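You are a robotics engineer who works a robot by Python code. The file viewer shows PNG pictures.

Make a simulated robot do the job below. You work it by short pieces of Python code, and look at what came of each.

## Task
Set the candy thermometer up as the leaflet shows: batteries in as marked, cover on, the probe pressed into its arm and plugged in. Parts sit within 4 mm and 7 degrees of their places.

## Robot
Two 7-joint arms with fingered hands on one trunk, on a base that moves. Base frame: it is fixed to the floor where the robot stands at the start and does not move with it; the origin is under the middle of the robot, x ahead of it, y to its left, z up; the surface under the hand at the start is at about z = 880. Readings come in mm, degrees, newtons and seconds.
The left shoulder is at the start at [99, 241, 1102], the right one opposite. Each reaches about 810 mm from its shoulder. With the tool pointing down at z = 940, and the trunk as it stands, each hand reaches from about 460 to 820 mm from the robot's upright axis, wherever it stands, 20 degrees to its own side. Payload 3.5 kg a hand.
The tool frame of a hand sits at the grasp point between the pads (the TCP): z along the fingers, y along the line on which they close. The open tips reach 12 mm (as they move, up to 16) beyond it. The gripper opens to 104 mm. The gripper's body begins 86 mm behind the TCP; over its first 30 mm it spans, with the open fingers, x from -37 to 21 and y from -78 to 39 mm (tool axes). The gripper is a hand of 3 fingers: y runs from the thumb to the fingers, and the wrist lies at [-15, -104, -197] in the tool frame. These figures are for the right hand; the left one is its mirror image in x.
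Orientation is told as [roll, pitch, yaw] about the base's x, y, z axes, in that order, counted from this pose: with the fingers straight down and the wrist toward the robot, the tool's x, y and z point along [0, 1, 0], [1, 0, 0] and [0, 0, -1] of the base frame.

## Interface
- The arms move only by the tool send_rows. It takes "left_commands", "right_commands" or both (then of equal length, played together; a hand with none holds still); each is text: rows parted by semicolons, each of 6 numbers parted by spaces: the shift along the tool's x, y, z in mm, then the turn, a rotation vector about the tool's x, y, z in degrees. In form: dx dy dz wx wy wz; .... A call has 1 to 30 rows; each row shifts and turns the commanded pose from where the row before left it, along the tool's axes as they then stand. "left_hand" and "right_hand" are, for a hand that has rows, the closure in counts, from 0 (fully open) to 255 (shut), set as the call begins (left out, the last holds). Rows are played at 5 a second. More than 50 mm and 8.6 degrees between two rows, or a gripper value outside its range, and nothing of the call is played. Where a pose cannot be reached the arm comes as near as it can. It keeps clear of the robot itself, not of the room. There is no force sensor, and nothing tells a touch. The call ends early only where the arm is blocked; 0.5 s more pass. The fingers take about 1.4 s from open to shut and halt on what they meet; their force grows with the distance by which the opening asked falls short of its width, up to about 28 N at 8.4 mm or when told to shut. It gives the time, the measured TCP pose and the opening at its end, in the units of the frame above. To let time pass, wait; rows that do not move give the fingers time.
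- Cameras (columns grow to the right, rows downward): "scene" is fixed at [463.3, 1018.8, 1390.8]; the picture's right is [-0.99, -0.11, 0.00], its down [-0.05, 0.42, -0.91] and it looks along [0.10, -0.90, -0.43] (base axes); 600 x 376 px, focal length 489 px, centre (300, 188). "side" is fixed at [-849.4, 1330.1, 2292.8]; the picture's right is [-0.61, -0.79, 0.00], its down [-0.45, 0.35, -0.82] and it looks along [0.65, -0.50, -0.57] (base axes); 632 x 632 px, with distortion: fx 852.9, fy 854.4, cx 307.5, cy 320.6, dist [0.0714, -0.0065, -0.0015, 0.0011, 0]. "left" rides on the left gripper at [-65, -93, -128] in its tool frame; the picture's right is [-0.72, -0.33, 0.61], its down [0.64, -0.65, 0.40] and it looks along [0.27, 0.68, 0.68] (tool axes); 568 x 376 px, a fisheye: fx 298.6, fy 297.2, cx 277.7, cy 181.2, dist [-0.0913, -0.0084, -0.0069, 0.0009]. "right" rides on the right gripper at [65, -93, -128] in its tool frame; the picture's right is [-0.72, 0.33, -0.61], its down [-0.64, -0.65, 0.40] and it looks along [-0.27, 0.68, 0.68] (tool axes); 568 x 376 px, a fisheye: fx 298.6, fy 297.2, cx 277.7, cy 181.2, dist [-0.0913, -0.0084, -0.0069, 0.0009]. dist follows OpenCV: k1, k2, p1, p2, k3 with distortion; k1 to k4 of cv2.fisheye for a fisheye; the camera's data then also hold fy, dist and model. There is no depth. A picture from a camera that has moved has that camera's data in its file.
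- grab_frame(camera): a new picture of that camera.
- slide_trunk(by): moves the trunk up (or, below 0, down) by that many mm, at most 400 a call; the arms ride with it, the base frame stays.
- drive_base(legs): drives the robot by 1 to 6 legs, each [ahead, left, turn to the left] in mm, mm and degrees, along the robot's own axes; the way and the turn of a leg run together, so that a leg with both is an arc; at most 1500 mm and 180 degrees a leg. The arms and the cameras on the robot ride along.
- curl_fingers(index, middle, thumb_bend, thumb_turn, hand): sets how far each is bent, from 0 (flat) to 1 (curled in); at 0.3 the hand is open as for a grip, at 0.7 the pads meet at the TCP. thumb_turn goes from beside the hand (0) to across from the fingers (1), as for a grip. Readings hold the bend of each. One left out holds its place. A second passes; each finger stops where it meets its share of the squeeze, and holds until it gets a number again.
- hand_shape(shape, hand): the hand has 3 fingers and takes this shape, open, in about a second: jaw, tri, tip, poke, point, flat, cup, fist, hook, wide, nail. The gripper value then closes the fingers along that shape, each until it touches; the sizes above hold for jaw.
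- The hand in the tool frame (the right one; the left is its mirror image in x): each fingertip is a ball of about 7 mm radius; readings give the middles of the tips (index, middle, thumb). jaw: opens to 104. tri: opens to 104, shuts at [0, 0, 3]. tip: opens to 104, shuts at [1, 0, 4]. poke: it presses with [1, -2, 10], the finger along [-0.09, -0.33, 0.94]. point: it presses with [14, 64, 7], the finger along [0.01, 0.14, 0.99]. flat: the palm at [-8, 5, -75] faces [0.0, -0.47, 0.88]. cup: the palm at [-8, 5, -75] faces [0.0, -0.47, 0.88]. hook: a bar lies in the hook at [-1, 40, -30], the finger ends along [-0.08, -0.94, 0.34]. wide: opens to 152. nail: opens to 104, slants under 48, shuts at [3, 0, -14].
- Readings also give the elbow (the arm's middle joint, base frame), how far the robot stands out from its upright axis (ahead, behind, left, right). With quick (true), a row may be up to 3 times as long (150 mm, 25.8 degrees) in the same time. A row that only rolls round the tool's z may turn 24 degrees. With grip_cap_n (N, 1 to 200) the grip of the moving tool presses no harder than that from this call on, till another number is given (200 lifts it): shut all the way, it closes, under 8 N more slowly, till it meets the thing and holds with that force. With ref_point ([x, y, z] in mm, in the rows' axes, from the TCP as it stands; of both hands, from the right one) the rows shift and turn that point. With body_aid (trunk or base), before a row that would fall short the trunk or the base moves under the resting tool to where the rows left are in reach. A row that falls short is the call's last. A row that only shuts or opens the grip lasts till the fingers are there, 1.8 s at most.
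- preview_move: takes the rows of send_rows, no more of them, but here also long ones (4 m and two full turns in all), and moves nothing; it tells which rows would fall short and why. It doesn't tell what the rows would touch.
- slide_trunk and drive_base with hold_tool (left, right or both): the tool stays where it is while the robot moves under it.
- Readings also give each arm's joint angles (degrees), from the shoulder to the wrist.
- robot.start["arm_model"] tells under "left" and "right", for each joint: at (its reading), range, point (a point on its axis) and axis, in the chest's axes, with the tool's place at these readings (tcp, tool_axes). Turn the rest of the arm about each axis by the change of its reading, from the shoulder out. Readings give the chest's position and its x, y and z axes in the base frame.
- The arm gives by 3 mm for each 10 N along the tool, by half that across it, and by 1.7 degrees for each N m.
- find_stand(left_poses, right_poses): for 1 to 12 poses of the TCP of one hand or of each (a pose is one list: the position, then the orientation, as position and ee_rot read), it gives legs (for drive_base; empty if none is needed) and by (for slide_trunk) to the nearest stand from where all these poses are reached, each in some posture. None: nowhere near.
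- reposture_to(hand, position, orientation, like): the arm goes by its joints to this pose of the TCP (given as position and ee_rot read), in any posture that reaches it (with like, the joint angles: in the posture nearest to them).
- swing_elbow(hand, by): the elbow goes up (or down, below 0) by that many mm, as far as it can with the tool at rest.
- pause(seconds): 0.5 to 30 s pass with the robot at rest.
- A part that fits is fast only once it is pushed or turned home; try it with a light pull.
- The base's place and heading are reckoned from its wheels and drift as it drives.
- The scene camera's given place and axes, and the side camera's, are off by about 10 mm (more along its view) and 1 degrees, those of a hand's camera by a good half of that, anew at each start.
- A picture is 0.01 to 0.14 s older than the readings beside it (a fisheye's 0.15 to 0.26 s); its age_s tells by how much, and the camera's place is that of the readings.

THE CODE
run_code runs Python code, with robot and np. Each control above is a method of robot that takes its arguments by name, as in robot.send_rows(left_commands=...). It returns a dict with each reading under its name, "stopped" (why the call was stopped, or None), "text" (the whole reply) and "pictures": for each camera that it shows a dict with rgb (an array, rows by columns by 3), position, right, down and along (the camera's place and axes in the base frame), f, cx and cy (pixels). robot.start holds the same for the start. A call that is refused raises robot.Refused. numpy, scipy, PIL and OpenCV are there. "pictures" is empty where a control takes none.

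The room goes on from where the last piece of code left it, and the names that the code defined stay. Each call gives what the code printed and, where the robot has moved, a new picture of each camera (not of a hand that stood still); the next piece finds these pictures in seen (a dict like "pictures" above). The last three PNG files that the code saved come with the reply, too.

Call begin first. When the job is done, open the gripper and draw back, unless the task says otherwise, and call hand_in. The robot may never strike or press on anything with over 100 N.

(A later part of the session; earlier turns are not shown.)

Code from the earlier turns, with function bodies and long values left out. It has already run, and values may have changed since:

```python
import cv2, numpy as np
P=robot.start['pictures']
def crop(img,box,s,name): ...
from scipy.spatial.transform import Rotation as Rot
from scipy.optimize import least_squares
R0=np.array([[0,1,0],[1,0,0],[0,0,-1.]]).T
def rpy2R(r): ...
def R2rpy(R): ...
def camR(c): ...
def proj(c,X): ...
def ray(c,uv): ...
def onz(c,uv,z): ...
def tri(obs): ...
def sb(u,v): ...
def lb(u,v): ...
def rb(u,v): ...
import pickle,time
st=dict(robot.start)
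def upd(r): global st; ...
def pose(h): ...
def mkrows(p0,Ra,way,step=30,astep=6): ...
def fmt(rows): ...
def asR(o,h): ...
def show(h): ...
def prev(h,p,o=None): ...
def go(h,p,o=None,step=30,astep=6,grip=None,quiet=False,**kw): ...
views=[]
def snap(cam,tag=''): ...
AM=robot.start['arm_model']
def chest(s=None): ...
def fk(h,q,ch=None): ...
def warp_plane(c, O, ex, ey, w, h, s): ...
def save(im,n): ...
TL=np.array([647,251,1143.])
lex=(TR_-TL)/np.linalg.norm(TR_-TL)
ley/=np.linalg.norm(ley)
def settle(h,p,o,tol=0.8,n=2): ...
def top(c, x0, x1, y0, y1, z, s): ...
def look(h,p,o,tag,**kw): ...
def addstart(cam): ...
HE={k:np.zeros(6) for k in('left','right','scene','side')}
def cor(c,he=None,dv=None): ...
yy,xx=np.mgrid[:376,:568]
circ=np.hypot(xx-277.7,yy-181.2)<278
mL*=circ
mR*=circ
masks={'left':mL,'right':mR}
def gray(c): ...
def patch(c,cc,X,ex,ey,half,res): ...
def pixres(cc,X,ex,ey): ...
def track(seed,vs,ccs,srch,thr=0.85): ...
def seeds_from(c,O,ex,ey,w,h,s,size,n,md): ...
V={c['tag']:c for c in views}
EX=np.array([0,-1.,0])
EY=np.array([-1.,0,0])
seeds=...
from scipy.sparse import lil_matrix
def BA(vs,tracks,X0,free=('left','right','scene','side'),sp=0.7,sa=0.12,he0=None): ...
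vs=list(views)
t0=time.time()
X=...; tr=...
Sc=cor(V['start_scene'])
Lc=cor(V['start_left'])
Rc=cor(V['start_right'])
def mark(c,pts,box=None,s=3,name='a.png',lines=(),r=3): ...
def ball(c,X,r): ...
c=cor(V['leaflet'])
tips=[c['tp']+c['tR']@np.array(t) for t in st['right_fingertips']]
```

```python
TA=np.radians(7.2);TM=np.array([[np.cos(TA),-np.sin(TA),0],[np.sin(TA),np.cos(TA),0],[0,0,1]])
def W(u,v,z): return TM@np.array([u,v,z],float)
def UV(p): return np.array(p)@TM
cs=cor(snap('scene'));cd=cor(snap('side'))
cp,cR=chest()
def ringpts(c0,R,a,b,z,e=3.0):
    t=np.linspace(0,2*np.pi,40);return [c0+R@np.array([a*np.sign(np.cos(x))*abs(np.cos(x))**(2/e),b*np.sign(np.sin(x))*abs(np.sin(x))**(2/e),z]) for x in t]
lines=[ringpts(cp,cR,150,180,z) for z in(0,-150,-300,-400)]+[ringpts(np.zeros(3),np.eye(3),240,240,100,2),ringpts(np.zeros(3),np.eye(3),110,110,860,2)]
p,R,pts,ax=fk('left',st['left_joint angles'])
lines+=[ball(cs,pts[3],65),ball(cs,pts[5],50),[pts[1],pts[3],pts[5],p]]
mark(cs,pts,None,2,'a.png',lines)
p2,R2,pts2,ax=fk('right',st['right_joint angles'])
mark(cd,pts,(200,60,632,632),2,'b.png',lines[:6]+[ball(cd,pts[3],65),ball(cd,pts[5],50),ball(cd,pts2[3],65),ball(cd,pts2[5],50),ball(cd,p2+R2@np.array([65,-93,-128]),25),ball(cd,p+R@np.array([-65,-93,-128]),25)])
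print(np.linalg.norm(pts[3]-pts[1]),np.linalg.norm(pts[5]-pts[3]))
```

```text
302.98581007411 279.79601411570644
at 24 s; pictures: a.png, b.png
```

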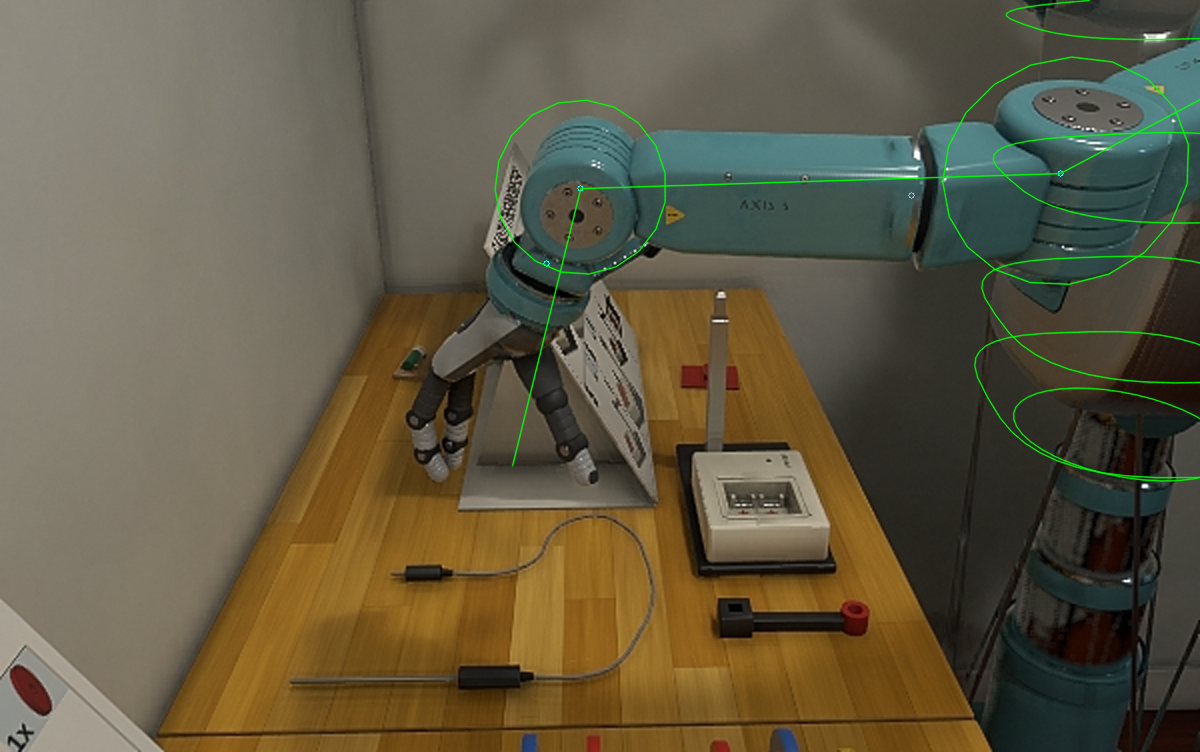

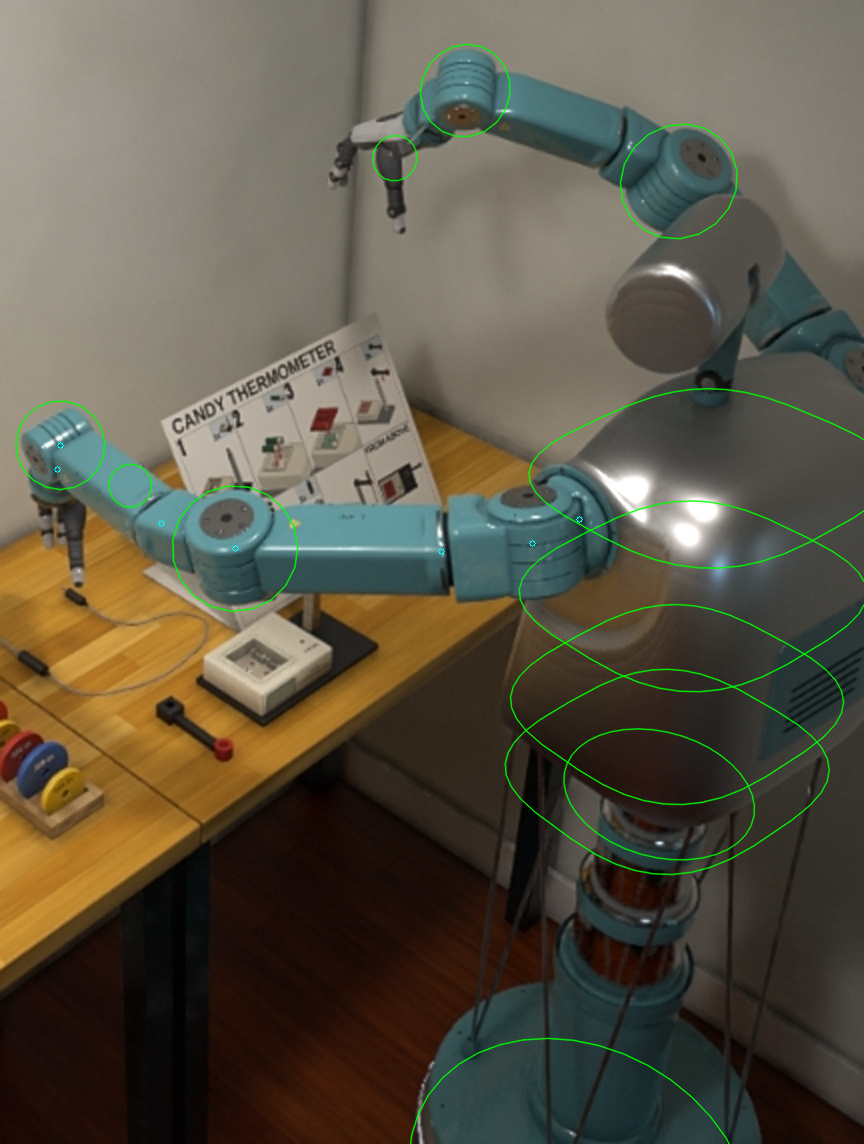

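```python
def Rz(a): return Rot.from_euler('z',a,degrees=True).as_matrix()
def chest_at(u,v,hd,h):
    x=np.interp(h,[0,100,200,300,400],[83.3,49.4,25.6,10,2]);tl=np.interp(h,[0,100,200,300,400],[12.8,7.5,3.6,1.3,0.3])
    R=Rz(hd+7.2);return W(u,v,1105+h)+R@np.array([x,0,0]),R@Rot.from_euler('y',tl,degrees=True).as_matrix()
def TR3(yaw=0,pitch=0,lean=0):
    # tool orientation in the table frame; pitch about tool x (>0: fingers point back to the thumb side), lean about tool y
    return Rz(yaw+7.2)@Rot.from_euler('y',pitch,degrees=True).as_matrix()@Rot.from_euler('x',lean,degrees=True).as_matrix()@R0
def boxd(Q,c,h,R=np.eye(3)):
    d=np.abs((Q-c)@R)-h;return np.linalg.norm(np.maximum(d,0),axis=1)+np.minimum(d.max(1),0)
la=np.arctan2(1145-880,682-534);LR=np.array([[np.cos(la),0,-np.sin(la)],[0,1,0],[np.sin(la),0,np.cos(la)]])
def env(Qw):
    Q=Qw@TM
    return {'leaf':boxd(Q,np.array([608,-43,1012.5]),np.array([153,213,3]),LR),
     'wedge':np.maximum.reduce([np.abs(Q[:,1]+42)-125,(Q[:,0]-718)*0.94+(Q[:,2]-880)*0.34,-(Q[:,0]-534)*np.sin(la)+(Q[:,2]-880)*np.cos(la)]),
     'back':909-Q[:,0],'rwall':Q[:,1]+465,
     'table':boxd(Q,np.array([620,500,860]),np.array([290,950,20])),
     'post':boxd(Q,np.array([472,99,977]),np.array([8,8,97])),
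     'body':boxd(Q,np.array([445,204,905]),np.array([52,66,25]))}
def seg(a,b,r,n): return [(a+(b-a)*t,r) for t in np.linspace(0,1,n)]
def handsph(h,p,R):
    m=1 if h=='right' else -1
    T=lambda x,y,z:p+R@np.array([m*x,y,z])
    s={'wrist':[(T(-15,-104,-197),45)],'flange':seg(T(-15,-90,-178),T(-15,-58,-135),40,3),
       'cam':seg(T(65,-93,-128),T(72,-112,-147),24,2)+seg(T(65,-93,-128),T(-15,-70,-150),10,4),
       'palm':seg(T(-8,-45,-110),T(-3,15,-95),28,4),'fing':seg(T(-2,30,-85),T(-2,35,-45),18,3)+seg(T(-3,-45,-90),T(0,-35,-45),18,3)}
    return s
def armsph(h,p,R,Sh,E,Wr):
    s=handsph(h,p,R);s['fore']=seg(Wr,E,38,12);s['elbow']=[(E,66)];s['upper']=seg(Sh,E,45,8);return s
def clear(s,n=1):
    names=[k for k in s for _ in s[k]];Q=np.array([x for k in s for x,_ in s[k]]);r=np.array([x for k in s for _,x in s[k]])
    out=[]
    for k,d in env(Q).items():
        i=np.argmin(d-r);out.append((round(float((d-r)[i])),k,names[i]))
    return sorted(out)[:n]
def clear_q(h,q=None,ch=None,n=3):
    p,R,pts,_=fk(h,st[h+'_joint angles'] if q is None else q,ch);return clear(armsph(h,p,R,pts[1],pts[3],pts[5]),n)
def elbow_at(h,p,R,ch,sw):
    m=1 if h=='right' else -1
    Sh=ch[0]+ch[1]@np.array([20,-m*240.5,0]);Wr=p+R@np.array([-15*m,-104,-197]);d=np.linalg.norm(Wr-Sh)
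    if d>575:return None
    n=(Wr-Sh)/d;a=(303**2-280**2+d*d)/(2*d);rr=np.sqrt(303**2-a*a)
    side=m*np.cross(n,[0,0,1]);side/=np.linalg.norm(side);up=m*np.cross(side,n)
    return Sh,Sh+a*n+rr*(np.cos(np.radians(sw))*side+np.sin(np.radians(sw))*up),Wr,d
def ik(h,p,R,ch,E,q0s=None):
    lo,hi=np.array(AM[h]['range']).T;sols=[]
    m=1 if h=='right' else -1
    q0s=q0s if q0s is not None else [[80,40,-90,70,j5,j6,j7] for j5 in(-80,80) for j6 in(-70,70) for j7 in(-100,100)]
    for q0 in q0s:
        def f(q):
            pp,RR,pts,_=fk(h,q,ch);return np.r_[pp-p,Rot.from_matrix(RR.T@R).as_rotvec()*200,(pts[3]-E)*0.03]
        s=least_squares(f,np.clip(q0,lo+1,hi-1),bounds=(lo,hi),max_nfev=60)
        if np.linalg.norm(s.fun[:6])<1 and np.linalg.norm(s.fun[6:])<0.5 and not any(np.abs(s.x-x).max()<5 for x in sols):sols.append(s.x)
    return sols
print(clear_q('left'),clear_q('right'))
cases={'b1 A':(W(819,-163,899),0,(10,15,20)),'b2 A':(W(783,-161,899),0,(10,15,20)),'b2 C':(W(783,-161,899),180,(0,10,15)),'b1 C':(W(819,-163,899),180,(10,15,20))}
for nm,(p,yaw,ths) in cases.items():
    for th in ths:
        R=TR3(yaw,th);res=[]
        for hd in(45,60,75):
            for v in(-150,-75,0):
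                for h in(200,300):
                    ch=chest_at(140,v,hd,h)
                    for sw in(0,20,40,60,80):
                        e=elbow_at('right',p,R,ch,sw)
                        if e: res.append((clear(armsph('right',p,R,*e[:3]))[0],hd,v,h,sw,round(e[3])))
        res.sort(key=lambda x:-x[0][0]);print(nm,th,len(res),res[:3])
```

```text
[(149, 'leaf', 'palm'), (180, 'table', 'fing'), (200, 'back', 'fing')] [(132, 'rwall', 'elbow'), (198, 'wedge', 'fing'), (286, 'back', 'fing')]
b1 A 10 90 [((17, 'leaf', 'fore'), 75, -150, 300, 80, 473), ((16, 'leaf', 'fore'), 75, -150, 200, 80, 414), ((15, 'leaf', 'fore'), 75, -75, 300, 80, 478)]
b1 A 15 90 [((21, 'back', 'fing'), 45, -150, 200, 60, 479), ((21, 'back', 'fing'), 45, -150, 200, 80, 479), ((21, 'back', 'fing'), 45, -75, 200, 80, 468)]
b1 A 20 90 [((15, 'back', 'fing'), 45, -150, 200, 40, 495), ((15, 'back', 'fing'), 45, -150, 200, 60, 495), ((15, 'back', 'fing'), 45, -150, 200, 80, 495)]
b2 A 10 90 [((-10, 'leaf', 'fore'), 75, -150, 300, 80, 445), ((-11, 'leaf', 'fore'), 75, -150, 200, 80, 383), ((-11, 'leaf', 'fore'), 75, -75, 300, 80, 450)]
b2 A 15 90 [((6, 'leaf', 'fore'), 75, -150, 300, 80, 456), ((5, 'leaf', 'fore'), 75, -150, 200, 80, 397), ((4, 'leaf', 'fore'), 75, -75, 300, 80, 461)]
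b2 A 20 90 [((22, 'leaf', 'fore'), 75, -150, 300, 80, 469), ((20, 'leaf', 'fore'), 75, -150, 200, 80, 412), ((20, 'leaf', 'fore'), 75, -75, 300, 80, 474)]
b2 C 0 30 [((-23, 'back', 'wrist'), 60, -150, 200, 0, 563), ((-23, 'back', 'wrist'), 60, -150, 200, 20, 563), ((-23, 'back', 'wrist'), 60, -150, 200, 40, 563)]
b2 C 10 70 [((13, 'back', 'wrist'), 45, -150, 200, 40, 562), ((13, 'back', 'wrist'), 45, -150, 200, 60, 562), ((13, 'back', 'wrist'), 45, -150, 200, 80, 562)]
b2 C 15 75 [((19, 'wedge', 'fing'), 45, -150, 200, 40, 544), ((19, 'wedge', 'fing'), 45, -150, 200, 60, 544), ((19, 'wedge', 'fing'), 45, -150, 200, 80, 544)]
b1 C 10 30 [((-23, 'back', 'wrist'), 60, -150, 200, 0, 557), ((-23, 'back', 'wrist'), 60, -150, 200, 20, 557), ((-23, 'back', 'wrist'), 60, -150, 200, 40, 557)]
b1 C 15 50 [((-4, 'back', 'wrist'), 45, -75, 200, 0, 562), ((-4, 'back', 'wrist'), 45, -75, 200, 20, 562), ((-4, 'back', 'wrist'), 45, -75, 200, 40, 562)]
b1 C 20 75 [((11, 'back', 'cam'), 45, -150, 200, 20, 557), ((11, 'back', 'cam'), 45, -150, 200, 40, 557), ((11, 'back', 'cam'), 45, -150, 200, 60, 557)]
at 24 s; pictures: none, as the robot has not moved
```

```python
def search(nm,p,R,h='right',hds=(30,45,60,75),vs_=(-150,-75,0),hs=(100,200,300),sws=(0,20,40,60,80),u=140,doik=True):
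    res=[]
    for hd in hds:
        for v in vs_:
            for hh in hs:
                ch=chest_at(u,v,hd,hh)
                for sw in sws:
                    e=elbow_at(h,p,R,ch,sw)
                    if e:
                        s=armsph(h,p,R,*e[:3]);s.pop('fing');res.append((clear(s)[0],hd,v,hh,sw,round(e[3])))
    res.sort(key=lambda x:-x[0][0]+0.05*x[4]);print(nm,len(res),res[:3])
    if res and doik:
        _,hd,v,hh,sw,_=res[0];ch=chest_at(u,v,hd,hh);print('    ',ik(h,p,R,ch,elbow_at(h,p,R,ch,sw)[1]))
b1=W(819,-163,899);b2=W(783,-161,899)
for ln in(0,-10,10): search('b2 B lean%d'%ln,b2,TR3(90,0,ln))
search('b1 B',b1,TR3(90,0,0))
for ln in(15,30,45):
    for th in(0,10): search('b2 A lean%d th%d'%(ln,th),b2,TR3(0,th,ln))
search('b1 A 12',b1,TR3(0,12,0))
search('b2 C 12',b2,TR3(180,12,0))
```

```text
b2 B lean0 165 [((40, 'leaf', 'fore'), 60, -150, 200, 60, 476), ((41, 'leaf', 'fore'), 60, -150, 200, 80, 476), ((40, 'leaf', 'fore'), 75, -150, 200, 80, 473)]
     [array([-33.6, 101.1, -25.2,  81.9,  17.3,  30.4,  58.1]), array([ -33.6,  101.1,  -25.3,   81.9, -162.7,  -30.5, -121.9])]
b2 B lean-10 180 [((21, 'leaf', 'fore'), 60, -150, 200, 60, 446), ((19, 'leaf', 'fore'), 45, -150, 200, 60, 470), ((20, 'leaf', 'fore'), 60, -150, 200, 80, 446)]
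     [array([ -17.7,  101.9,  -41.6,   91.7, -141.6,  -19.1, -149.7]), array([-17.7, 101.9, -41.5,  91.7,  38.4,  19.1,  30.3])]
b2 B lean10 130 [((32, 'back', 'wrist'), 75, -150, 200, 20, 505), ((32, 'back', 'wrist'), 45, -150, 200, 40, 535), ((32, 'back', 'wrist'), 45, -75, 100, 40, 491)]
     [array([ 113.5,  121.1, -137.3,   71.1,  -44.8,   55.9,   97.1]), array([ 113.5,  121. , -137.3,   71.1,  135.2,  -55.9,  -83. ])]
b1 B 130 [((30, 'back', 'wrist'), 60, -150, 300, 20, 563), ((30, 'back', 'wrist'), 75, -150, 100, 20, 472), ((30, 'back', 'wrist'), 75, -150, 200, 20, 505)]
     [array([ 15.5,  64.4, -45.7,  41.2, -36.4,  47.5,  80.3]), array([ 15.6,  64.4, -45.7,  41.1, 143.6, -47.5, -99.7]), array([ 19.3,  65.7, -55. ,  41.2, -28.9,  46.3,  77.7])]
b2 A lean15 th0 180 [((-32, 'leaf', 'fore'), 30, 0, 100, 0, 381), ((-32, 'leaf', 'fore'), 45, -150, 300, 0, 477), ((-32, 'leaf', 'fore'), 45, -75, 200, 0, 402)]
     [array([  -2.1,   79. ,   -4.5,  109.9, -131.7,   48.7, -112.3]), array([ -2.1,  79. ,  -4.5, 109.9,  48.3, -48.7,  67.6])]
b2 A lean15 th10 180 [((-17, 'leaf', 'fore'), 75, -150, 300, 80, 453), ((-18, 'leaf', 'fore'), 60, -150, 200, 80, 398), ((-18, 'leaf', 'fore'), 60, -150, 300, 80, 464)]
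     [array([ -66. ,   90.1,  -14.5,   89.6,  -26.6,  -25.4, -163.8]), array([-66. ,  90.1, -14.5,  89.6, 153.4,  25.4,  16.2])]
b2 A lean30 th0 180 [((-7, 'leaf', 'fore'), 30, -75, 300, 0, 521), ((-7, 'leaf', 'fore'), 45, -75, 300, 0, 490), ((-6, 'leaf', 'wrist'), 45, -75, 300, 20, 490)]
     [array([ 28.8,  50.6, -58.2,  64.8,  37.8, -12.1,  74.8]), array([  28.8,   50.6,  -58.2,   64.8, -142.2,   12.1, -105.2])]
b2 A lean30 th10 180 [((2, 'leaf', 'fore'), 30, 0, 200, 0, 476), ((4, 'leaf', 'fore'), 45, -150, 300, 40, 500), ((2, 'leaf', 'fore'), 45, -75, 300, 0, 502)]
     [array([  16.2,   67.8,  -32.4,   82.2, -103.6,   31.7, -137.3]), array([ 16.2,  67.8, -32.4,  82.2,  76.4, -31.7,  42.6])]
b2 A lean45 th0 180 [((8, 'leaf', 'cam'), 30, 0, 300, 0, 557), ((8, 'leaf', 'cam'), 45, 0, 200, 0, 469), ((8, 'leaf', 'cam'), 45, 0, 300, 0, 538)]
     [array([ 18.6,  48.9, -41.5,  45.9, -19.7,  23.5, 131. ]), array([ 18.6,  48.9, -41.5,  45.9, 160.3, -23.5, -49. ])]
b2 A lean45 th10 180 [((24, 'leaf', 'cam'), 60, -75, 300, 0, 515), ((24, 'leaf', 'cam'), 60, 0, 100, 0, 436), ((24, 'leaf', 'cam'), 75, -75, 100, 0, 425)]
     [array([-36. ,  41.8,  21.2,  67.2, -54.2,  22. , 166. ])]
b1 A 12 175 [((23, 'leaf', 'fore'), 75, -150, 300, 80, 477), ((22, 'leaf', 'fore'), 75, -150, 200, 80, 420), ((21, 'leaf', 'fore'), 75, -150, 300, 60, 477)]
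     []
b2 C 12 135 [((20, 'back', 'wrist'), 60, -150, 300, 0, 570), ((20, 'back', 'wrist'), 75, -150, 300, 0, 549), ((20, 'back', 'wrist'), 60, -150, 200, 20, 517)]
     [array([ 40.1,  55.6, -64.1,  34.9, -76.6,  79.3,  27.8]), array([ 35.3,  53.8, -49.4,  35. , -87.5,  82.8,  28.2]), array([  35.3,   53.8,  -49.4,   34.9,   92.5,  -82.8, -151.8])]
at 24 s; pictures: none, as the robot has not moved
```

```python
refs=list(vs);good_seeds=[seeds[k] for k,t in tr]
G={'R':np.eye(3),'t':np.zeros(3)}
def pose(h): return G['R']@np.array(st[h+'_position'],float)+G['t'],G['R']@rpy2R(st[h+'_ee_rot'])
def chest(s=None):
    s=s or st
    return G['R']@np.array(s['chest position'],float)+G['t'],G['R']@np.array(s['chest axes'],float).T
def snap(cam,tag=''):
    r=robot.grab_frame(camera=cam);upd(r)
    c=dict(r['pictures'][cam]);c['cam']=cam;c['tag']=tag
    if cam in('left','right'):
        c['tp'],c['tR']=pose(cam);c['position']=G['R']@c['position']+G['t']
        for k in('right','down','along'):c[k]=G['R']@c[k]
    views.append(c);V[tag]=c;return c
def T2ypl(R):
    M=Rz(-7.2)@R@R0.T;e=Rot.from_matrix(M).as_euler('xyz',degrees=True);return e[::-1]
def show(h):
    p,R=pose(h);e=G['R']@np.array(st[h+'_elbow'])+G['t']
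    print(h,'uvz',UV(p),'ypl',T2ypl(R),'w',st[h+'_gripper_width'],'J',np.array(st[h+'_joint angles']).round(),'elb',UV(e).round(),clear_q(h))
def basepose():
    x,y,hd=st['robot x, y, heading'];p=UV(G['R']@np.array([x,y,0])+G['t']);return np.array([p[0],p[1],hd+np.degrees(np.arctan2(G['R'][1,0],G['R'][0,0]))-7.2])
def drive_to(u,v,hd=None,**kw):
    b=basepose();d=Rz(-b[2])@np.array([u-b[0],v-b[1],0]);legs=[]
    if np.linalg.norm(d)>3:legs.append([float(d[0]),float(d[1]),0])
    if hd is not None and abs(hd-b[2])>0.5:legs.append([0,0,float(hd-b[2])])
    r=upd(robot.drive_base(legs=legs,**kw));print('base',basepose(),st['stands out']);return r
go('left',[430,400,1280],[0,0,0])
b=basepose();print(b)
drive_to(b[0],b[1],50)
show('left');show('right')
```

```text
left uvz [ 476.7  344.6 1279.7] ypl [-7.2 -0.1  0.3] w 103.6 J [ 97.  79. -58. 112.  84. -91.  30.] elb [ 186.  512. 1321.] [(240, 'wedge', 'fing'), (282, 'leaf', 'fing'), (327, 'post', 'fing')]
[-2.7  2.  -6.9]
base [-6.1 -0.5 48.8] [655.0, 240.0, 599.0, 301.0]
left uvz [ -20.3  587.3 1281.6] ypl [48.8 -0.1  0.3] w 103.6 J [ 97.  79. -58. 111.  84. -91.  30.] elb [-318.  447. 1323.] [(536, 'table', 'fing'), (610, 'rwall', 'upper'), (615, 'body', 'upper')]
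right uvz [ 390.6  432.4 1399.6] ypl [48.8 -8.4  0. ] w 103.5 J [ 127.    3.  -88.   56. -100.   84. -127.] elb [ 369.   72. 1471.] [(294, 'rwall', 'upper'), (332, 'post', 'upper'), (366, 'wedge', 'fing')]
at 29 s; pictures: scene, right, left, side
```

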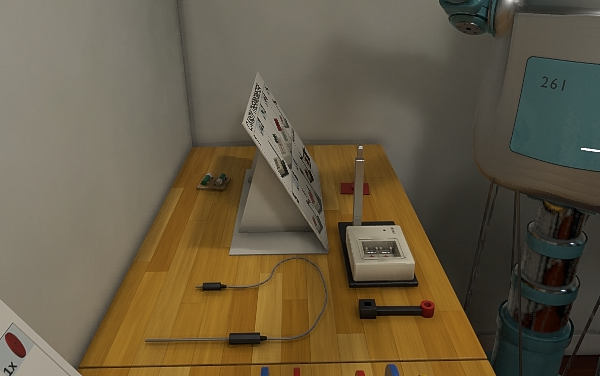

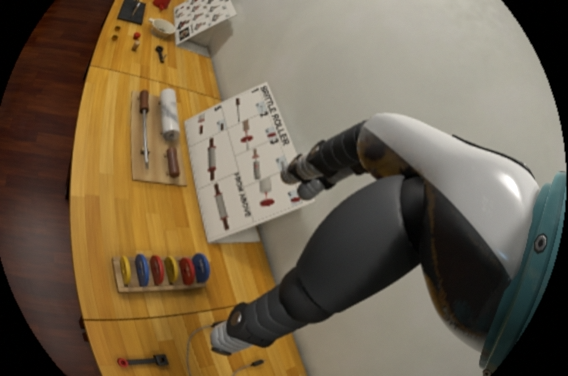

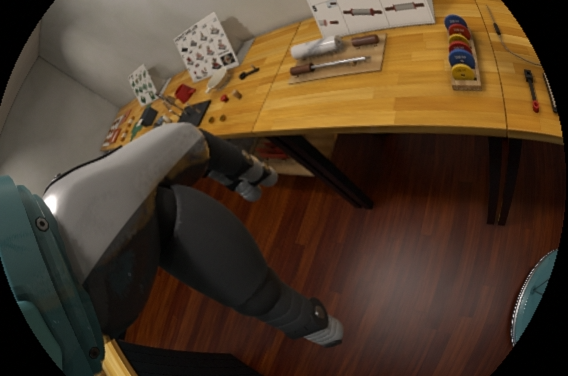

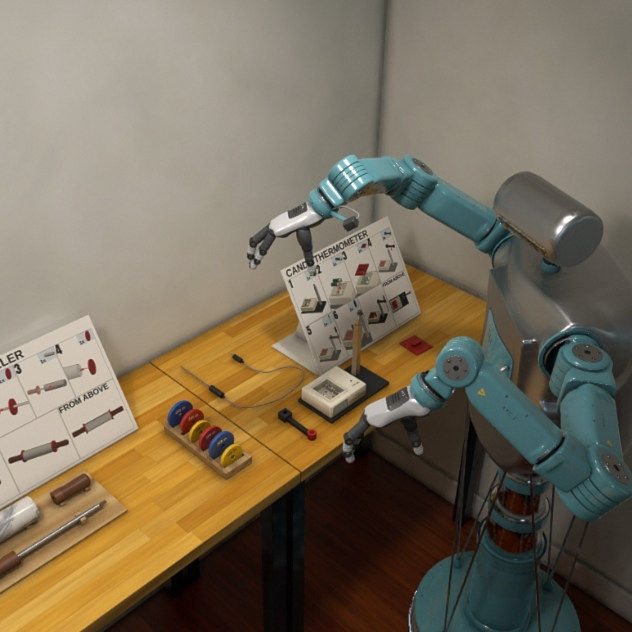

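```python
c=cor(snap('left','behind'));print(UV(onz(c,(115,345),880)),UV(onz(c,(130,375),880)))
drive_to(85,-110)
cs=cor(snap('scene'));cd=cor(snap('side'))
b=basepose();bp=W(b[0],b[1],0)
lines=[ringpts(bp,np.eye(3),r_,r_,865,2) for r_ in(150,200)]
mark(cs,[],(300,0,600,376),2.5,'a.png',lines)
mark(cd,[],(350,250,632,632),2.5,'b.png',lines)
```

```text
[-789.5 1721.2  880. ] [-823.6 1492.7  880. ]
base [  90.4 -109.2   49.1] [655.0, 240.0, 597.0, 302.0]
at 31 s; pictures: scene, right, left, side, a.png, b.png
```

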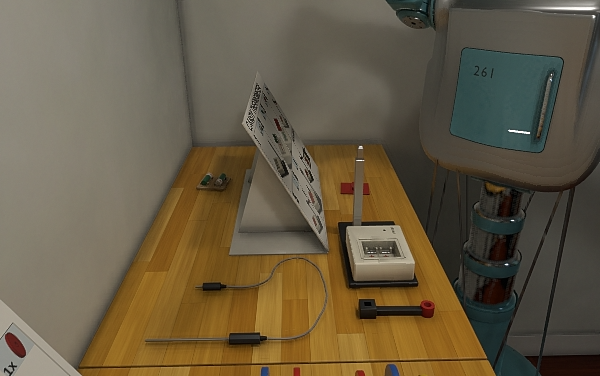

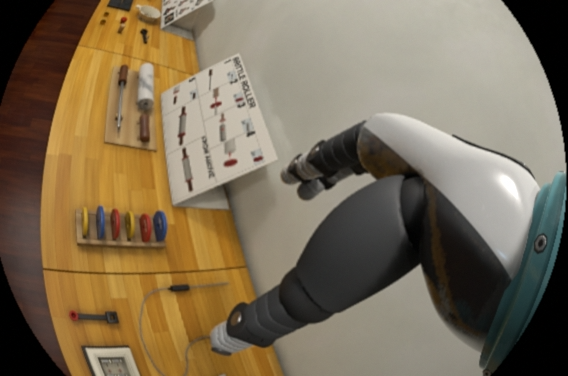

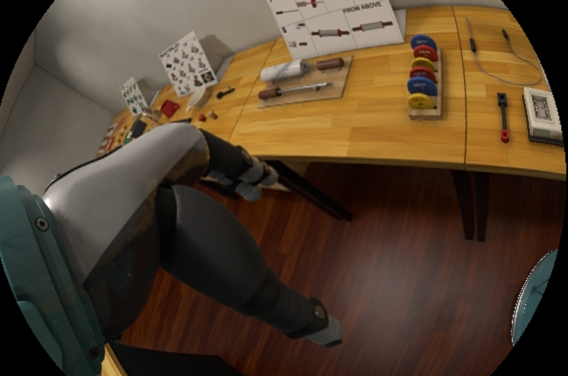

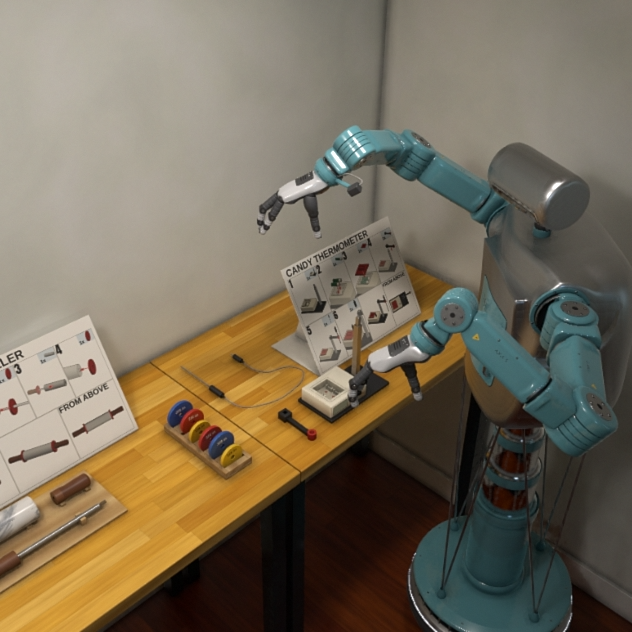

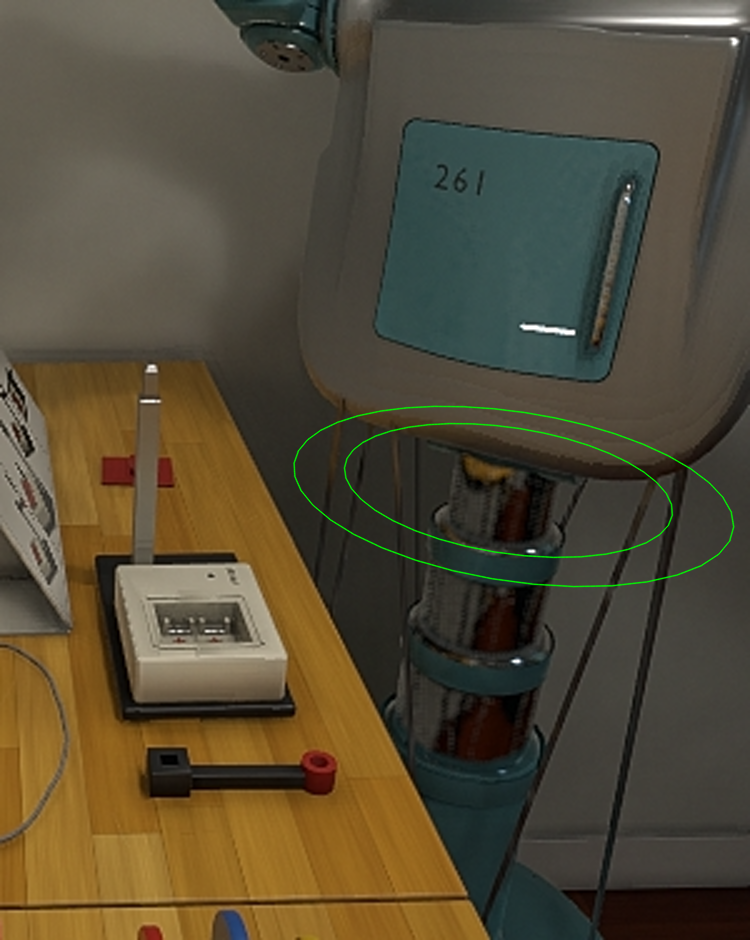

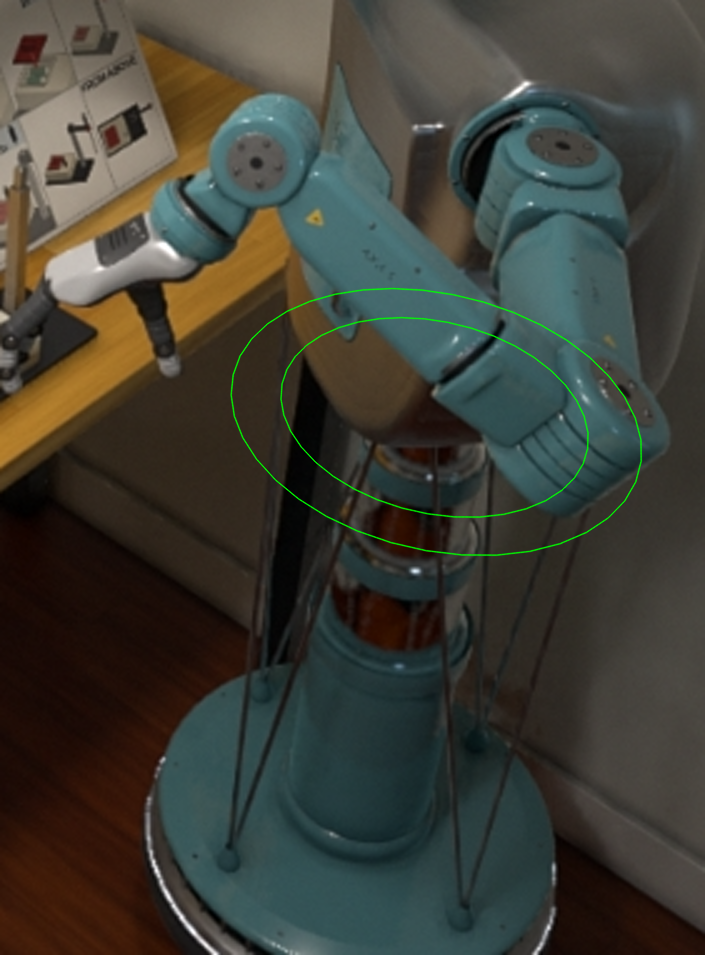

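```python
t0=time.time()
for hd in(35,50):
  for hh in(200,280):
    ch=chest_at(145,-120,hd,hh)
    for nm,p,R in(('b1A15',b1,TR3(0,15)),('b2A20',b2,TR3(0,20)),('b2C14',b2,TR3(180,14))):
        for sw in(20,45,70):
            e=elbow_at('right',p,R,ch,sw)
            if not e: print(hd,hh,nm,'far');break
            s=armsph('right',p,R,*e[:3]);s.pop('fing')
            so=ik('right',p,R,ch,e[1],[[80,50,-90,70,-80,70,j7] for j7 in(-100,60)]+[[120,70,-130,70,-40,50,-100]])
            print(hd,hh,nm,sw,round(e[3]),clear(s,2),[x.round().astype(int).tolist() for x in so])
print(time.time()-t0)
```

```text
35 200 b1A15 20 500 [(-4, 'leaf', 'fore'), (23, 'back', 'palm')] [[82, 53, -109, 74, -113, 50, -110], [82, 53, -109, 74, 67, -50, 70]]
35 200 b1A15 45 500 [(11, 'leaf', 'fore'), (23, 'back', 'palm')] [[99, 45, -143, 74, -97, 36, -104], [99, 45, -143, 74, 83, -36, 76]]
35 200 b1A15 70 500 [(16, 'leaf', 'fore'), (23, 'back', 'palm')] []
35 200 b2A20 20 484 [(-9, 'leaf', 'fore'), (27, 'rwall', 'elbow')] [[83, 55, -110, 79, -109, 53, -109]]
35 200 b2A20 45 484 [(4, 'leaf', 'fore'), (49, 'wedge', 'fore')] [[102, 46, -145, 79, -94, 37, -105]]
35 200 b2A20 70 484 [(8, 'leaf', 'fore'), (46, 'wedge', 'fore')] []
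35 200 b2C14 20 568 [(3, 'leaf', 'fore'), (28, 'back', 'wrist')] [[78, 35, -105, 37, -64, 84, 32]]
35 200 b2C14 45 568 [(16, 'leaf', 'fore'), (28, 'back', 'wrist')] [[86, 32, -134, 37, -40, 78, 27]]
35 200 b2C14 70 568 [(22, 'leaf', 'fore'), (28, 'back', 'wrist')] [[89, 29, -147, 37, -27, 76, 24]]
35 280 b1A15 20 545 [(-3, 'leaf', 'fore'), (23, 'back', 'palm')] [[66, 43, -103, 53, -111, 42, -117], [66, 43, -103, 53, 69, -42, 63]]
35 280 b1A15 45 545 [(8, 'leaf', 'fore'), (23, 'back', 'palm')] [[79, 38, -133, 53, -92, 31, -113], [79, 38, -133, 53, 88, -31, 67]]
35 280 b1A15 70 545 [(11, 'leaf', 'fore'), (23, 'back', 'palm')] []
35 280 b2A20 20 530 [(-7, 'leaf', 'fore'), (41, 'wedge', 'fore')] [[67, 45, -104, 61, -110, 46, -115], [67, 45, -104, 61, 70, -46, 65]]
35 280 b2A20 45 530 [(2, 'leaf', 'fore'), (42, 'wedge', 'fore')] [[81, 39, -135, 61, -91, 33, -111], [81, 39, -135, 61, 89, -33, 69]]
35 280 b2A20 70 530 [(6, 'leaf', 'fore'), (38, 'wedge', 'fore')] []
35 280 b2C14 far
50 200 b1A15 20 456 [(3, 'leaf', 'fore'), (23, 'back', 'palm')] [[63, 79, -90, 89, -120, 51, -105]]
50 200 b1A15 45 456 [(20, 'leaf', 'fore'), (23, 'back', 'palm')] []
50 200 b1A15 70 456 [(23, 'back', 'palm'), (27, 'leaf', 'fore')] []
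50 200 b2A20 20 440 [(-3, 'leaf', 'fore'), (20, 'rwall', 'elbow')] [[63, 81, -91, 94, -117, 54, -105]]
50 200 b2A20 45 440 [(12, 'leaf', 'fore'), (51, 'back', 'palm')] []
50 200 b2A20 70 440 [(15, 'leaf', 'fore'), (51, 'back', 'palm')] []
50 200 b2C14 20 522 [(24, 'leaf', 'fore'), (28, 'back', 'wrist')] [[72, 66, -98, 64, -69, 78, 41]]
50 200 b2C14 45 522 [(28, 'back', 'wrist'), (34, 'wedge', 'palm')] [[97, 60, -141, 64, -45, 67, 33]]
50 200 b2C14 70 522 [(28, 'back', 'wrist'), (34, 'wedge', 'palm')] []
50 280 b1A15 20 503 [(7, 'leaf', 'fore'), (23, 'back', 'palm')] [[46, 68, -80, 72, -124, 44, -106]]
50 280 b1A15 45 503 [(20, 'leaf', 'fore'), (23, 'back', 'palm')] [[79, 64, -132, 72, -114, 30, -94]]
50 280 b1A15 70 503 [(23, 'back', 'palm'), (27, 'leaf', 'fore')] []
50 280 b2A20 20 487 [(0, 'leaf', 'fore'), (46, 'rwall', 'elbow')] [[44, 70, -80, 78, -120, 47, -106]]
50 280 b2A20 45 487 [(12, 'leaf', 'fore'), (51, 'back', 'palm')] [[82, 65, -135, 78, -110, 32, -95]]
50 280 b2A20 70 487 [(16, 'leaf', 'fore'), (51, 'back', 'palm')] []
50 280 b2C14 20 565 [(27, 'leaf', 'fore'), (28, 'back', 'wrist')] [[57, 52, -89, 40, -69, 76, 30]]
50 280 b2C14 45 565 [(28, 'back', 'wrist'), (34, 'wedge', 'palm')] [[69, 50, -123, 40, -44, 69, 25]]
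50 280 b2C14 70 565 [(28, 'back', 'wrist'), (34, 'wedge', 'palm')] [[76, 45, -147, 40, -22, 65, 18]]
9.415223121643066
at 31 s; pictures: none, as the robot has not moved
```

```python
upd(robot.slide_trunk(by=50))
drive_to(138,-120,55)
show('right')
go('right',W(520,60,1300),TR3(30,10),step=25)
c=snap('right','loc1')
```

```text
base [ 140.9 -116.6   54.7] [656.0, 240.0, 594.0, 298.0]
right uvz [ 484.3  352.2 1450.5] ypl [54.8 -8.4  0. ] w 103.5 J [ 126.    2.  -89.   53. -100.   83. -129.] elb [ 486.  -14. 1521.] [(191, 'rwall', 'upper'), (285, 'wedge', 'elbow'), (336, 'leaf', 'upper')]
right uvz [ 518.5   58.3 1299.1] ypl [29.9 10.   0.3] w 103.5 J [124.  51. -91. 128. -86. 101. -82.] elb [ 635. -209. 1466.] [(131, 'wedge', 'elbow'), (189, 'rwall', 'elbow'), (208, 'back', 'elbow')]
at 37 s; pictures: scene, right, left, side
```

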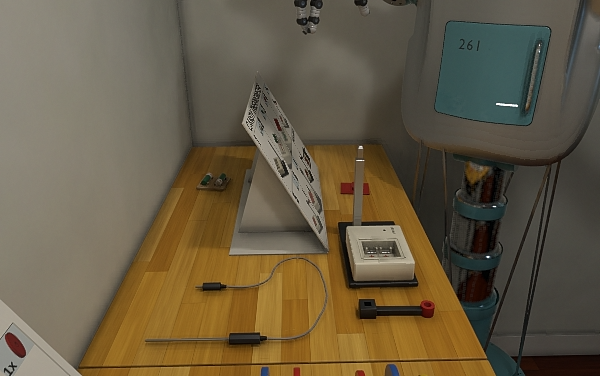

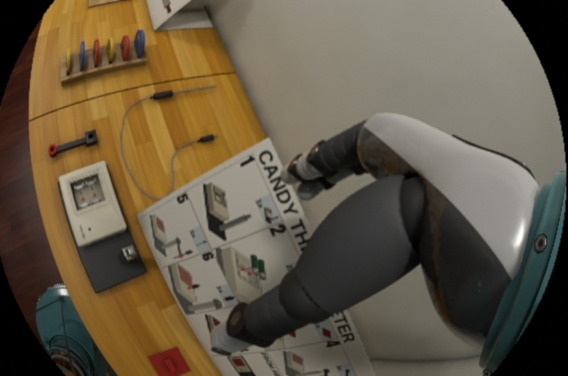

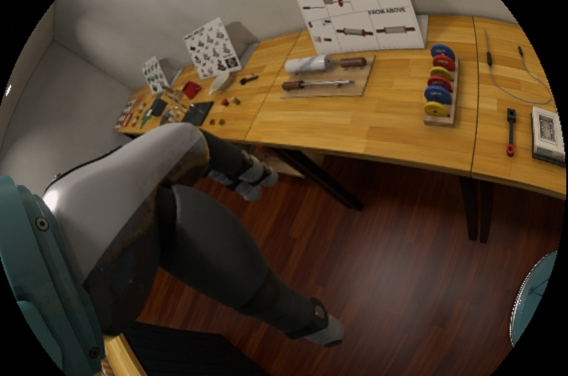

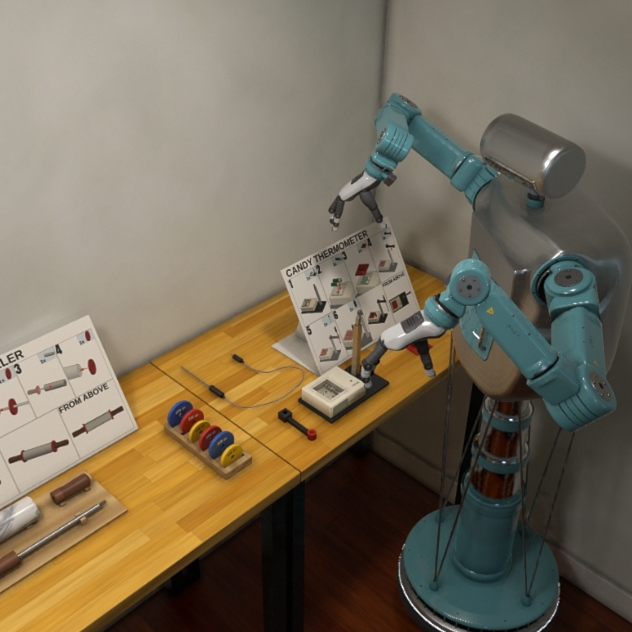

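```python
def match_one(seed,c,cc,srch,thr=0.85,rf=None):
    X,ex,ey,size=seed;res=size/16;s=int(np.ceil(srch/res))
    I=patch(c,cc,X,ex,ey,16+s,res)
    if I is None or pixres(cc,X,ex,ey)*size<4:return None
    d0=X-cc['position'];d0/=np.linalg.norm(d0);cand=[]
    for r_ in (rf or refs):
        if r_['cam'] not in masks: continue
        if 'cc' not in r_: r_['cc']=cor(r_)
        T=patch(r_,r_['cc'],X,ex,ey,16,res)
        if T is not None and T.std()>3:cand.append((pixres(r_['cc'],X,ex,ey),T))
    cand.sort(key=lambda x:-x[0]);I=cv2.GaussianBlur(I,(0,0),0.8)
    for _,T in cand[:2]:
        m=cv2.matchTemplate(I,cv2.GaussianBlur(T,(0,0),1.0),cv2.TM_CCOEFF_NORMED);_,mx,_,(a,b)=cv2.minMaxLoc(m)
        if mx<thr or a in(0,2*s) or b in(0,2*s):continue
        Hh=np.array([[m[b,a+1]+m[b,a-1]-2*mx,(m[b+1,a+1]+m[b-1,a-1]-m[b+1,a-1]-m[b-1,a+1])/4],[0,m[b+1,a]+m[b-1,a]-2*mx]]);Hh[1,0]=Hh[0,1]
        ev=np.linalg.eigvalsh(-Hh)
        if ev[0]<0.12*ev[1] or ev[0]<=0:continue
        d=-np.linalg.solve(Hh,[(m[b,a+1]-m[b,a-1])/2,(m[b+1,a]-m[b-1,a])/2])
        return proj(cc,X+((a+d[0]-s)*ex+(b+d[1]-s)*ey)*res)[0]
def localize(c,srch=(15,4),sp=(10,10,1.0),sa=(.2,.2,1.5),apply=False,sd=None):
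    dv=np.zeros(6)
    for s_ in srch:
        cc=cor(c,None,dv);ob=[(s[0],match_one(s,c,cc,s_)) for s in (sd or good_seeds)];ob=[o for o in ob if o[1] is not None]
        if len(ob)<3:print('too few',len(ob));return None
        X=np.array([o[0] for o in ob]);U=np.array([o[1] for o in ob])
        f=lambda d:np.r_[((proj(cor(c,None,d),X)-U)/0.3).ravel(),d/np.r_[sp,sa]]
        dv=least_squares(f,dv,loss='soft_l1').x;dv=least_squares(f,dv,loss='cauchy').x
    e=np.linalg.norm(proj(cor(c,None,dv),X)-U,axis=1)
    print('loc n',len(ob),'med %.2f'%np.median(e),'duvz',np.array2string(UV(dv[:3]),precision=2),'rot',np.array2string(dv[3:],precision=2))
    c['dv']=dv
    if apply:
        D=Rz(dv[5]);tp=c['tp'];G['t']=D@(G['t']-tp)+tp+np.r_[dv[:2],0];G['R']=D@G['R']
    return dv
localize(c,apply=True);print(basepose())
def simulate(h,q,p1,R1,ch=None,n=20,w=None):
    ch=ch or chest();q=np.array(q,float);lo,hi=np.array(AM[h]['range']).T
    p0,Ra,_,_=fk(h,q,ch);rv=Rot.from_matrix(Ra.T@R1).as_rotvec();out=[]
    Wm=np.ones(7) if w is None else np.array(w,float)
    for t in np.linspace(0,1,n+1)[1:]:
        pt=p0+(p1-p0)*t;Rt=Ra@Rot.from_rotvec(rv*t).as_matrix()
        for k in range(4):
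            p,R,pts,ax=fk(h,q,ch);J=np.vstack([np.cross(ax,p-pts).T,ax.T*200])
            e=np.r_[pt-p,Rot.from_matrix(Rt@R.T).as_rotvec()*200]
            dq=np.degrees(Wm*(J.T@np.linalg.solve((J*Wm)@J.T+25*np.eye(6),e)));q=np.clip(q+dq,lo,hi)
        out.append((q.copy(),float(np.linalg.norm(e))))
    return out
o=simulate('right',[126,2,-89,53,-100,83,-129],*pose('right'));print(o[-1],st['right_joint angles'])
def sim(h,way,q=None,ch=None):
    q=st[h+'_joint angles'] if q is None else q
    for p,R in way:
        o=simulate(h,q,p,R,ch);q=o[-1][0];cl=min(clear_q(h,x,ch,1)[0] for x,_ in o)
        print(' sim',UV(p),q.round(),'err %.0f'%max(e for _,e in o),'elb',UV(fk(h,q,ch)[2][3]).round(),'min',cl,'end',clear_q(h,q,ch,2))
    return q
sim('right',[(W(700,-100,1260),TR3(0,20)),(W(790,-160,1220),TR3(0,22)),(W(819,-163,1100),TR3(0,20)),(W(819,-163,1000),TR3(0,18)),(b1,TR3(0,15))])
```

```text
loc n 26 med 0.13 duvz [0.52 6.87 0.47] rot [ 0.41 -0.36  0.57]
[ 143.2 -113.6   55.3]
(array([124.6,  51.2, -91.4, 127.4, -86.2, 101.2, -81.5]), 4.901219884510418e-07) [124.4, 51.3, -91.0, 127.5, -86.2, 101.4, -81.5]
 sim [ 700. -100. 1260.] [ 123.   88.  -96.  116.  -95.  110. -100.] err 0 elb [ 624. -368. 1370.] min (31, 'rwall', 'elbow') end [(31, 'rwall', 'elbow'), (96, 'wedge', 'fing')]
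 sim [ 790. -160. 1220.] [ 120.   94.  -99.   99. -102.  101. -123.] err 0 elb [ 612. -390. 1353.] min (9, 'rwall', 'elbow') end [(9, 'rwall', 'elbow'), (41, 'back', 'fing')]
 sim [ 819. -163. 1100.] [ 110.   95. -112.   95. -106.   76. -122.] err 0 elb [ 610. -392. 1344.] min (3, 'rwall', 'elbow') end [(7, 'rwall', 'elbow'), (15, 'back', 'fing')]
 sim [ 819. -163. 1000.] [ 101.   90. -124.   91. -110.   55. -113.] err 0 elb [ 621. -374. 1341.] min (7, 'rwall', 'elbow') end [(17, 'back', 'fing'), (25, 'rwall', 'elbow')]
 sim [ 819. -163.  899.] [  86.   77. -133.   81. -117.   34.  -95.] err 0 elb [ 644. -319. 1324.] min (17, 'back', 'fing') end [(19, 'leaf', 'fore'), (21, 'back', 'fing')]
at 37 s; pictures: none, as the robot has not moved
```

```python
q=sim('right',[(W(480,220,1180),TR3(30,0)),(W(445,230,1050),TR3(0,0)),(W(445,230,940),TR3(0,0)),(W(445,230,1050),TR3(0,0)),(W(430,260,1060),TR3(50,0)),(W(400,280,1080),TR3(90,15))])
```

```text
sim [ 480.  220. 1180.] [ 109.   22. -104.  109. -112.   92.  -67.] err 0 elb [ 588.  -44. 1429.] min (129, 'wedge', 'elbow') end [(155, 'wedge', 'elbow'), (161, 'post', 'fing')]
 sim [ 445.  230. 1050.] [  92.    4. -110.   89. -113.  100.  -37.] err 0 elb [ 525.   27. 1341.] min (105, 'post', 'fing') end [(105, 'post', 'fing'), (134, 'wedge', 'fing')]
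 sim [445. 230. 940.] [  80.   -0. -117.   77. -121.   90.  -36.] err 0 elb [ 500.   30. 1275.] min (37, 'body', 'fing') end [(37, 'body', 'fing'), (87, 'table', 'fing')]
 sim [ 445.  230. 1050.] [  92.    4. -110.   89. -113.  100.  -37.] err 0 elb [ 525.   27. 1341.] min (42, 'body', 'fing') end [(105, 'post', 'fing'), (134, 'wedge', 'fing')]
 sim [ 430.  260. 1060.] [  98.   13. -115.  103. -128.   73.  -72.] err 0 elb [ 562.   -3. 1372.] min (108, 'post', 'fing') end [(124, 'post', 'fing'), (149, 'wedge', 'elbow')]
 sim [ 400.  280. 1080.] [  99.   12. -110.   86.  -98.   55. -135.] err 0 elb [ 555.    2. 1380.] min (125, 'post', 'fing') end [(156, 'post', 'fing'), (159, 'wedge', 'elbow')]
at 37 s; pictures: none, as the robot has not moved
```

```python
look('right',W(480,220,1180),TR3(30,0),'r1',step=25)
look('right',W(445,230,1050),TR3(0,0),'r2',step=25)
look('right',W(430,260,1060),TR3(50,0),'r3',step=25)
look('right',W(400,280,1080),TR3(90,15),'r4',step=25)
look('right',W(400,230,1090),TR3(10,-20),'r5',step=25)
im=np.vstack([np.hstack([V['r1']['rgb'],V['r2']['rgb']]),np.hstack([V['r3']['rgb'],V['r4']['rgb']])]);save(im,'a.png')
for k in('r1','r2','r3','r4','r5'):localize(V[k],srch=(8,4),sp=(3,3,3),sa=(.5,.5,.5))
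```

```text
right uvz [ 480.8  220.4 1180.5] ypl [30.2 -0.2 -0.3] w 103.5 J [ 108.   22. -104.  109. -113.   92.  -67.] elb [ 589.  -39. 1431.] [(154, 'wedge', 'elbow'), (162, 'post', 'fing'), (177, 'leaf', 'fing')]
right uvz [ 444.6  228.6 1048.5] ypl [-0.3  0.   0.1] w 103.5 J [  91.    4. -110.   90. -114.  100.  -36.] elb [ 528.   29. 1346.] [(103, 'post', 'fing'), (133, 'wedge', 'fing'), (141, 'leaf', 'fing')]
right uvz [ 429.   259.5 1061.4] ypl [50.2  0.2 -0.2] w 103.5 J [  98.   12. -115.  102. -128.   73.  -72.] elb [ 560.    1. 1373.] [(124, 'post', 'fing'), (150, 'wedge', 'elbow'), (159, 'body', 'fing')]
right uvz [ 399.   281.8 1079.3] ypl [90.1 14.9  0.1] w 103.5 J [  98.   11. -110.   86.  -98.   55. -135.] elb [ 555.    4. 1382.] [(157, 'post', 'fing'), (158, 'wedge', 'elbow'), (175, 'body', 'fing')]
right uvz [ 400.7  227.8 1090.4] ypl [  9.8 -20.3  -0.1] w 103.5 J [  93.   -9. -113.   92. -121.  116.  -34.] elb [ 463.   60. 1352.] [(133, 'post', 'fing'), (178, 'body', 'fing'), (196, 'rwall', 'upper')]
loc n 21 med 0.11 duvz [-0.16 -1.15  0.03] rot [ 0.11  0.12 -0.01]
loc n 15 med 0.26 duvz [-1.46 -2.78  1.17] rot [ 0.    0.12 -0.05]
loc n 10 med 0.20 duvz [-2.48 -1.84  0.57] rot [-0.14 -0.09  0.09]
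loc n 8 med 0.12 duvz [-2.16 -0.29  0.18] rot [ 0.21 -0.23  0.11]
loc n 17 med 0.17 duvz [-3.05 -1.86  0.5 ] rot [-0.04  0.07  0.12]
at 51 s; pictures: scene, right, side, a.png
```

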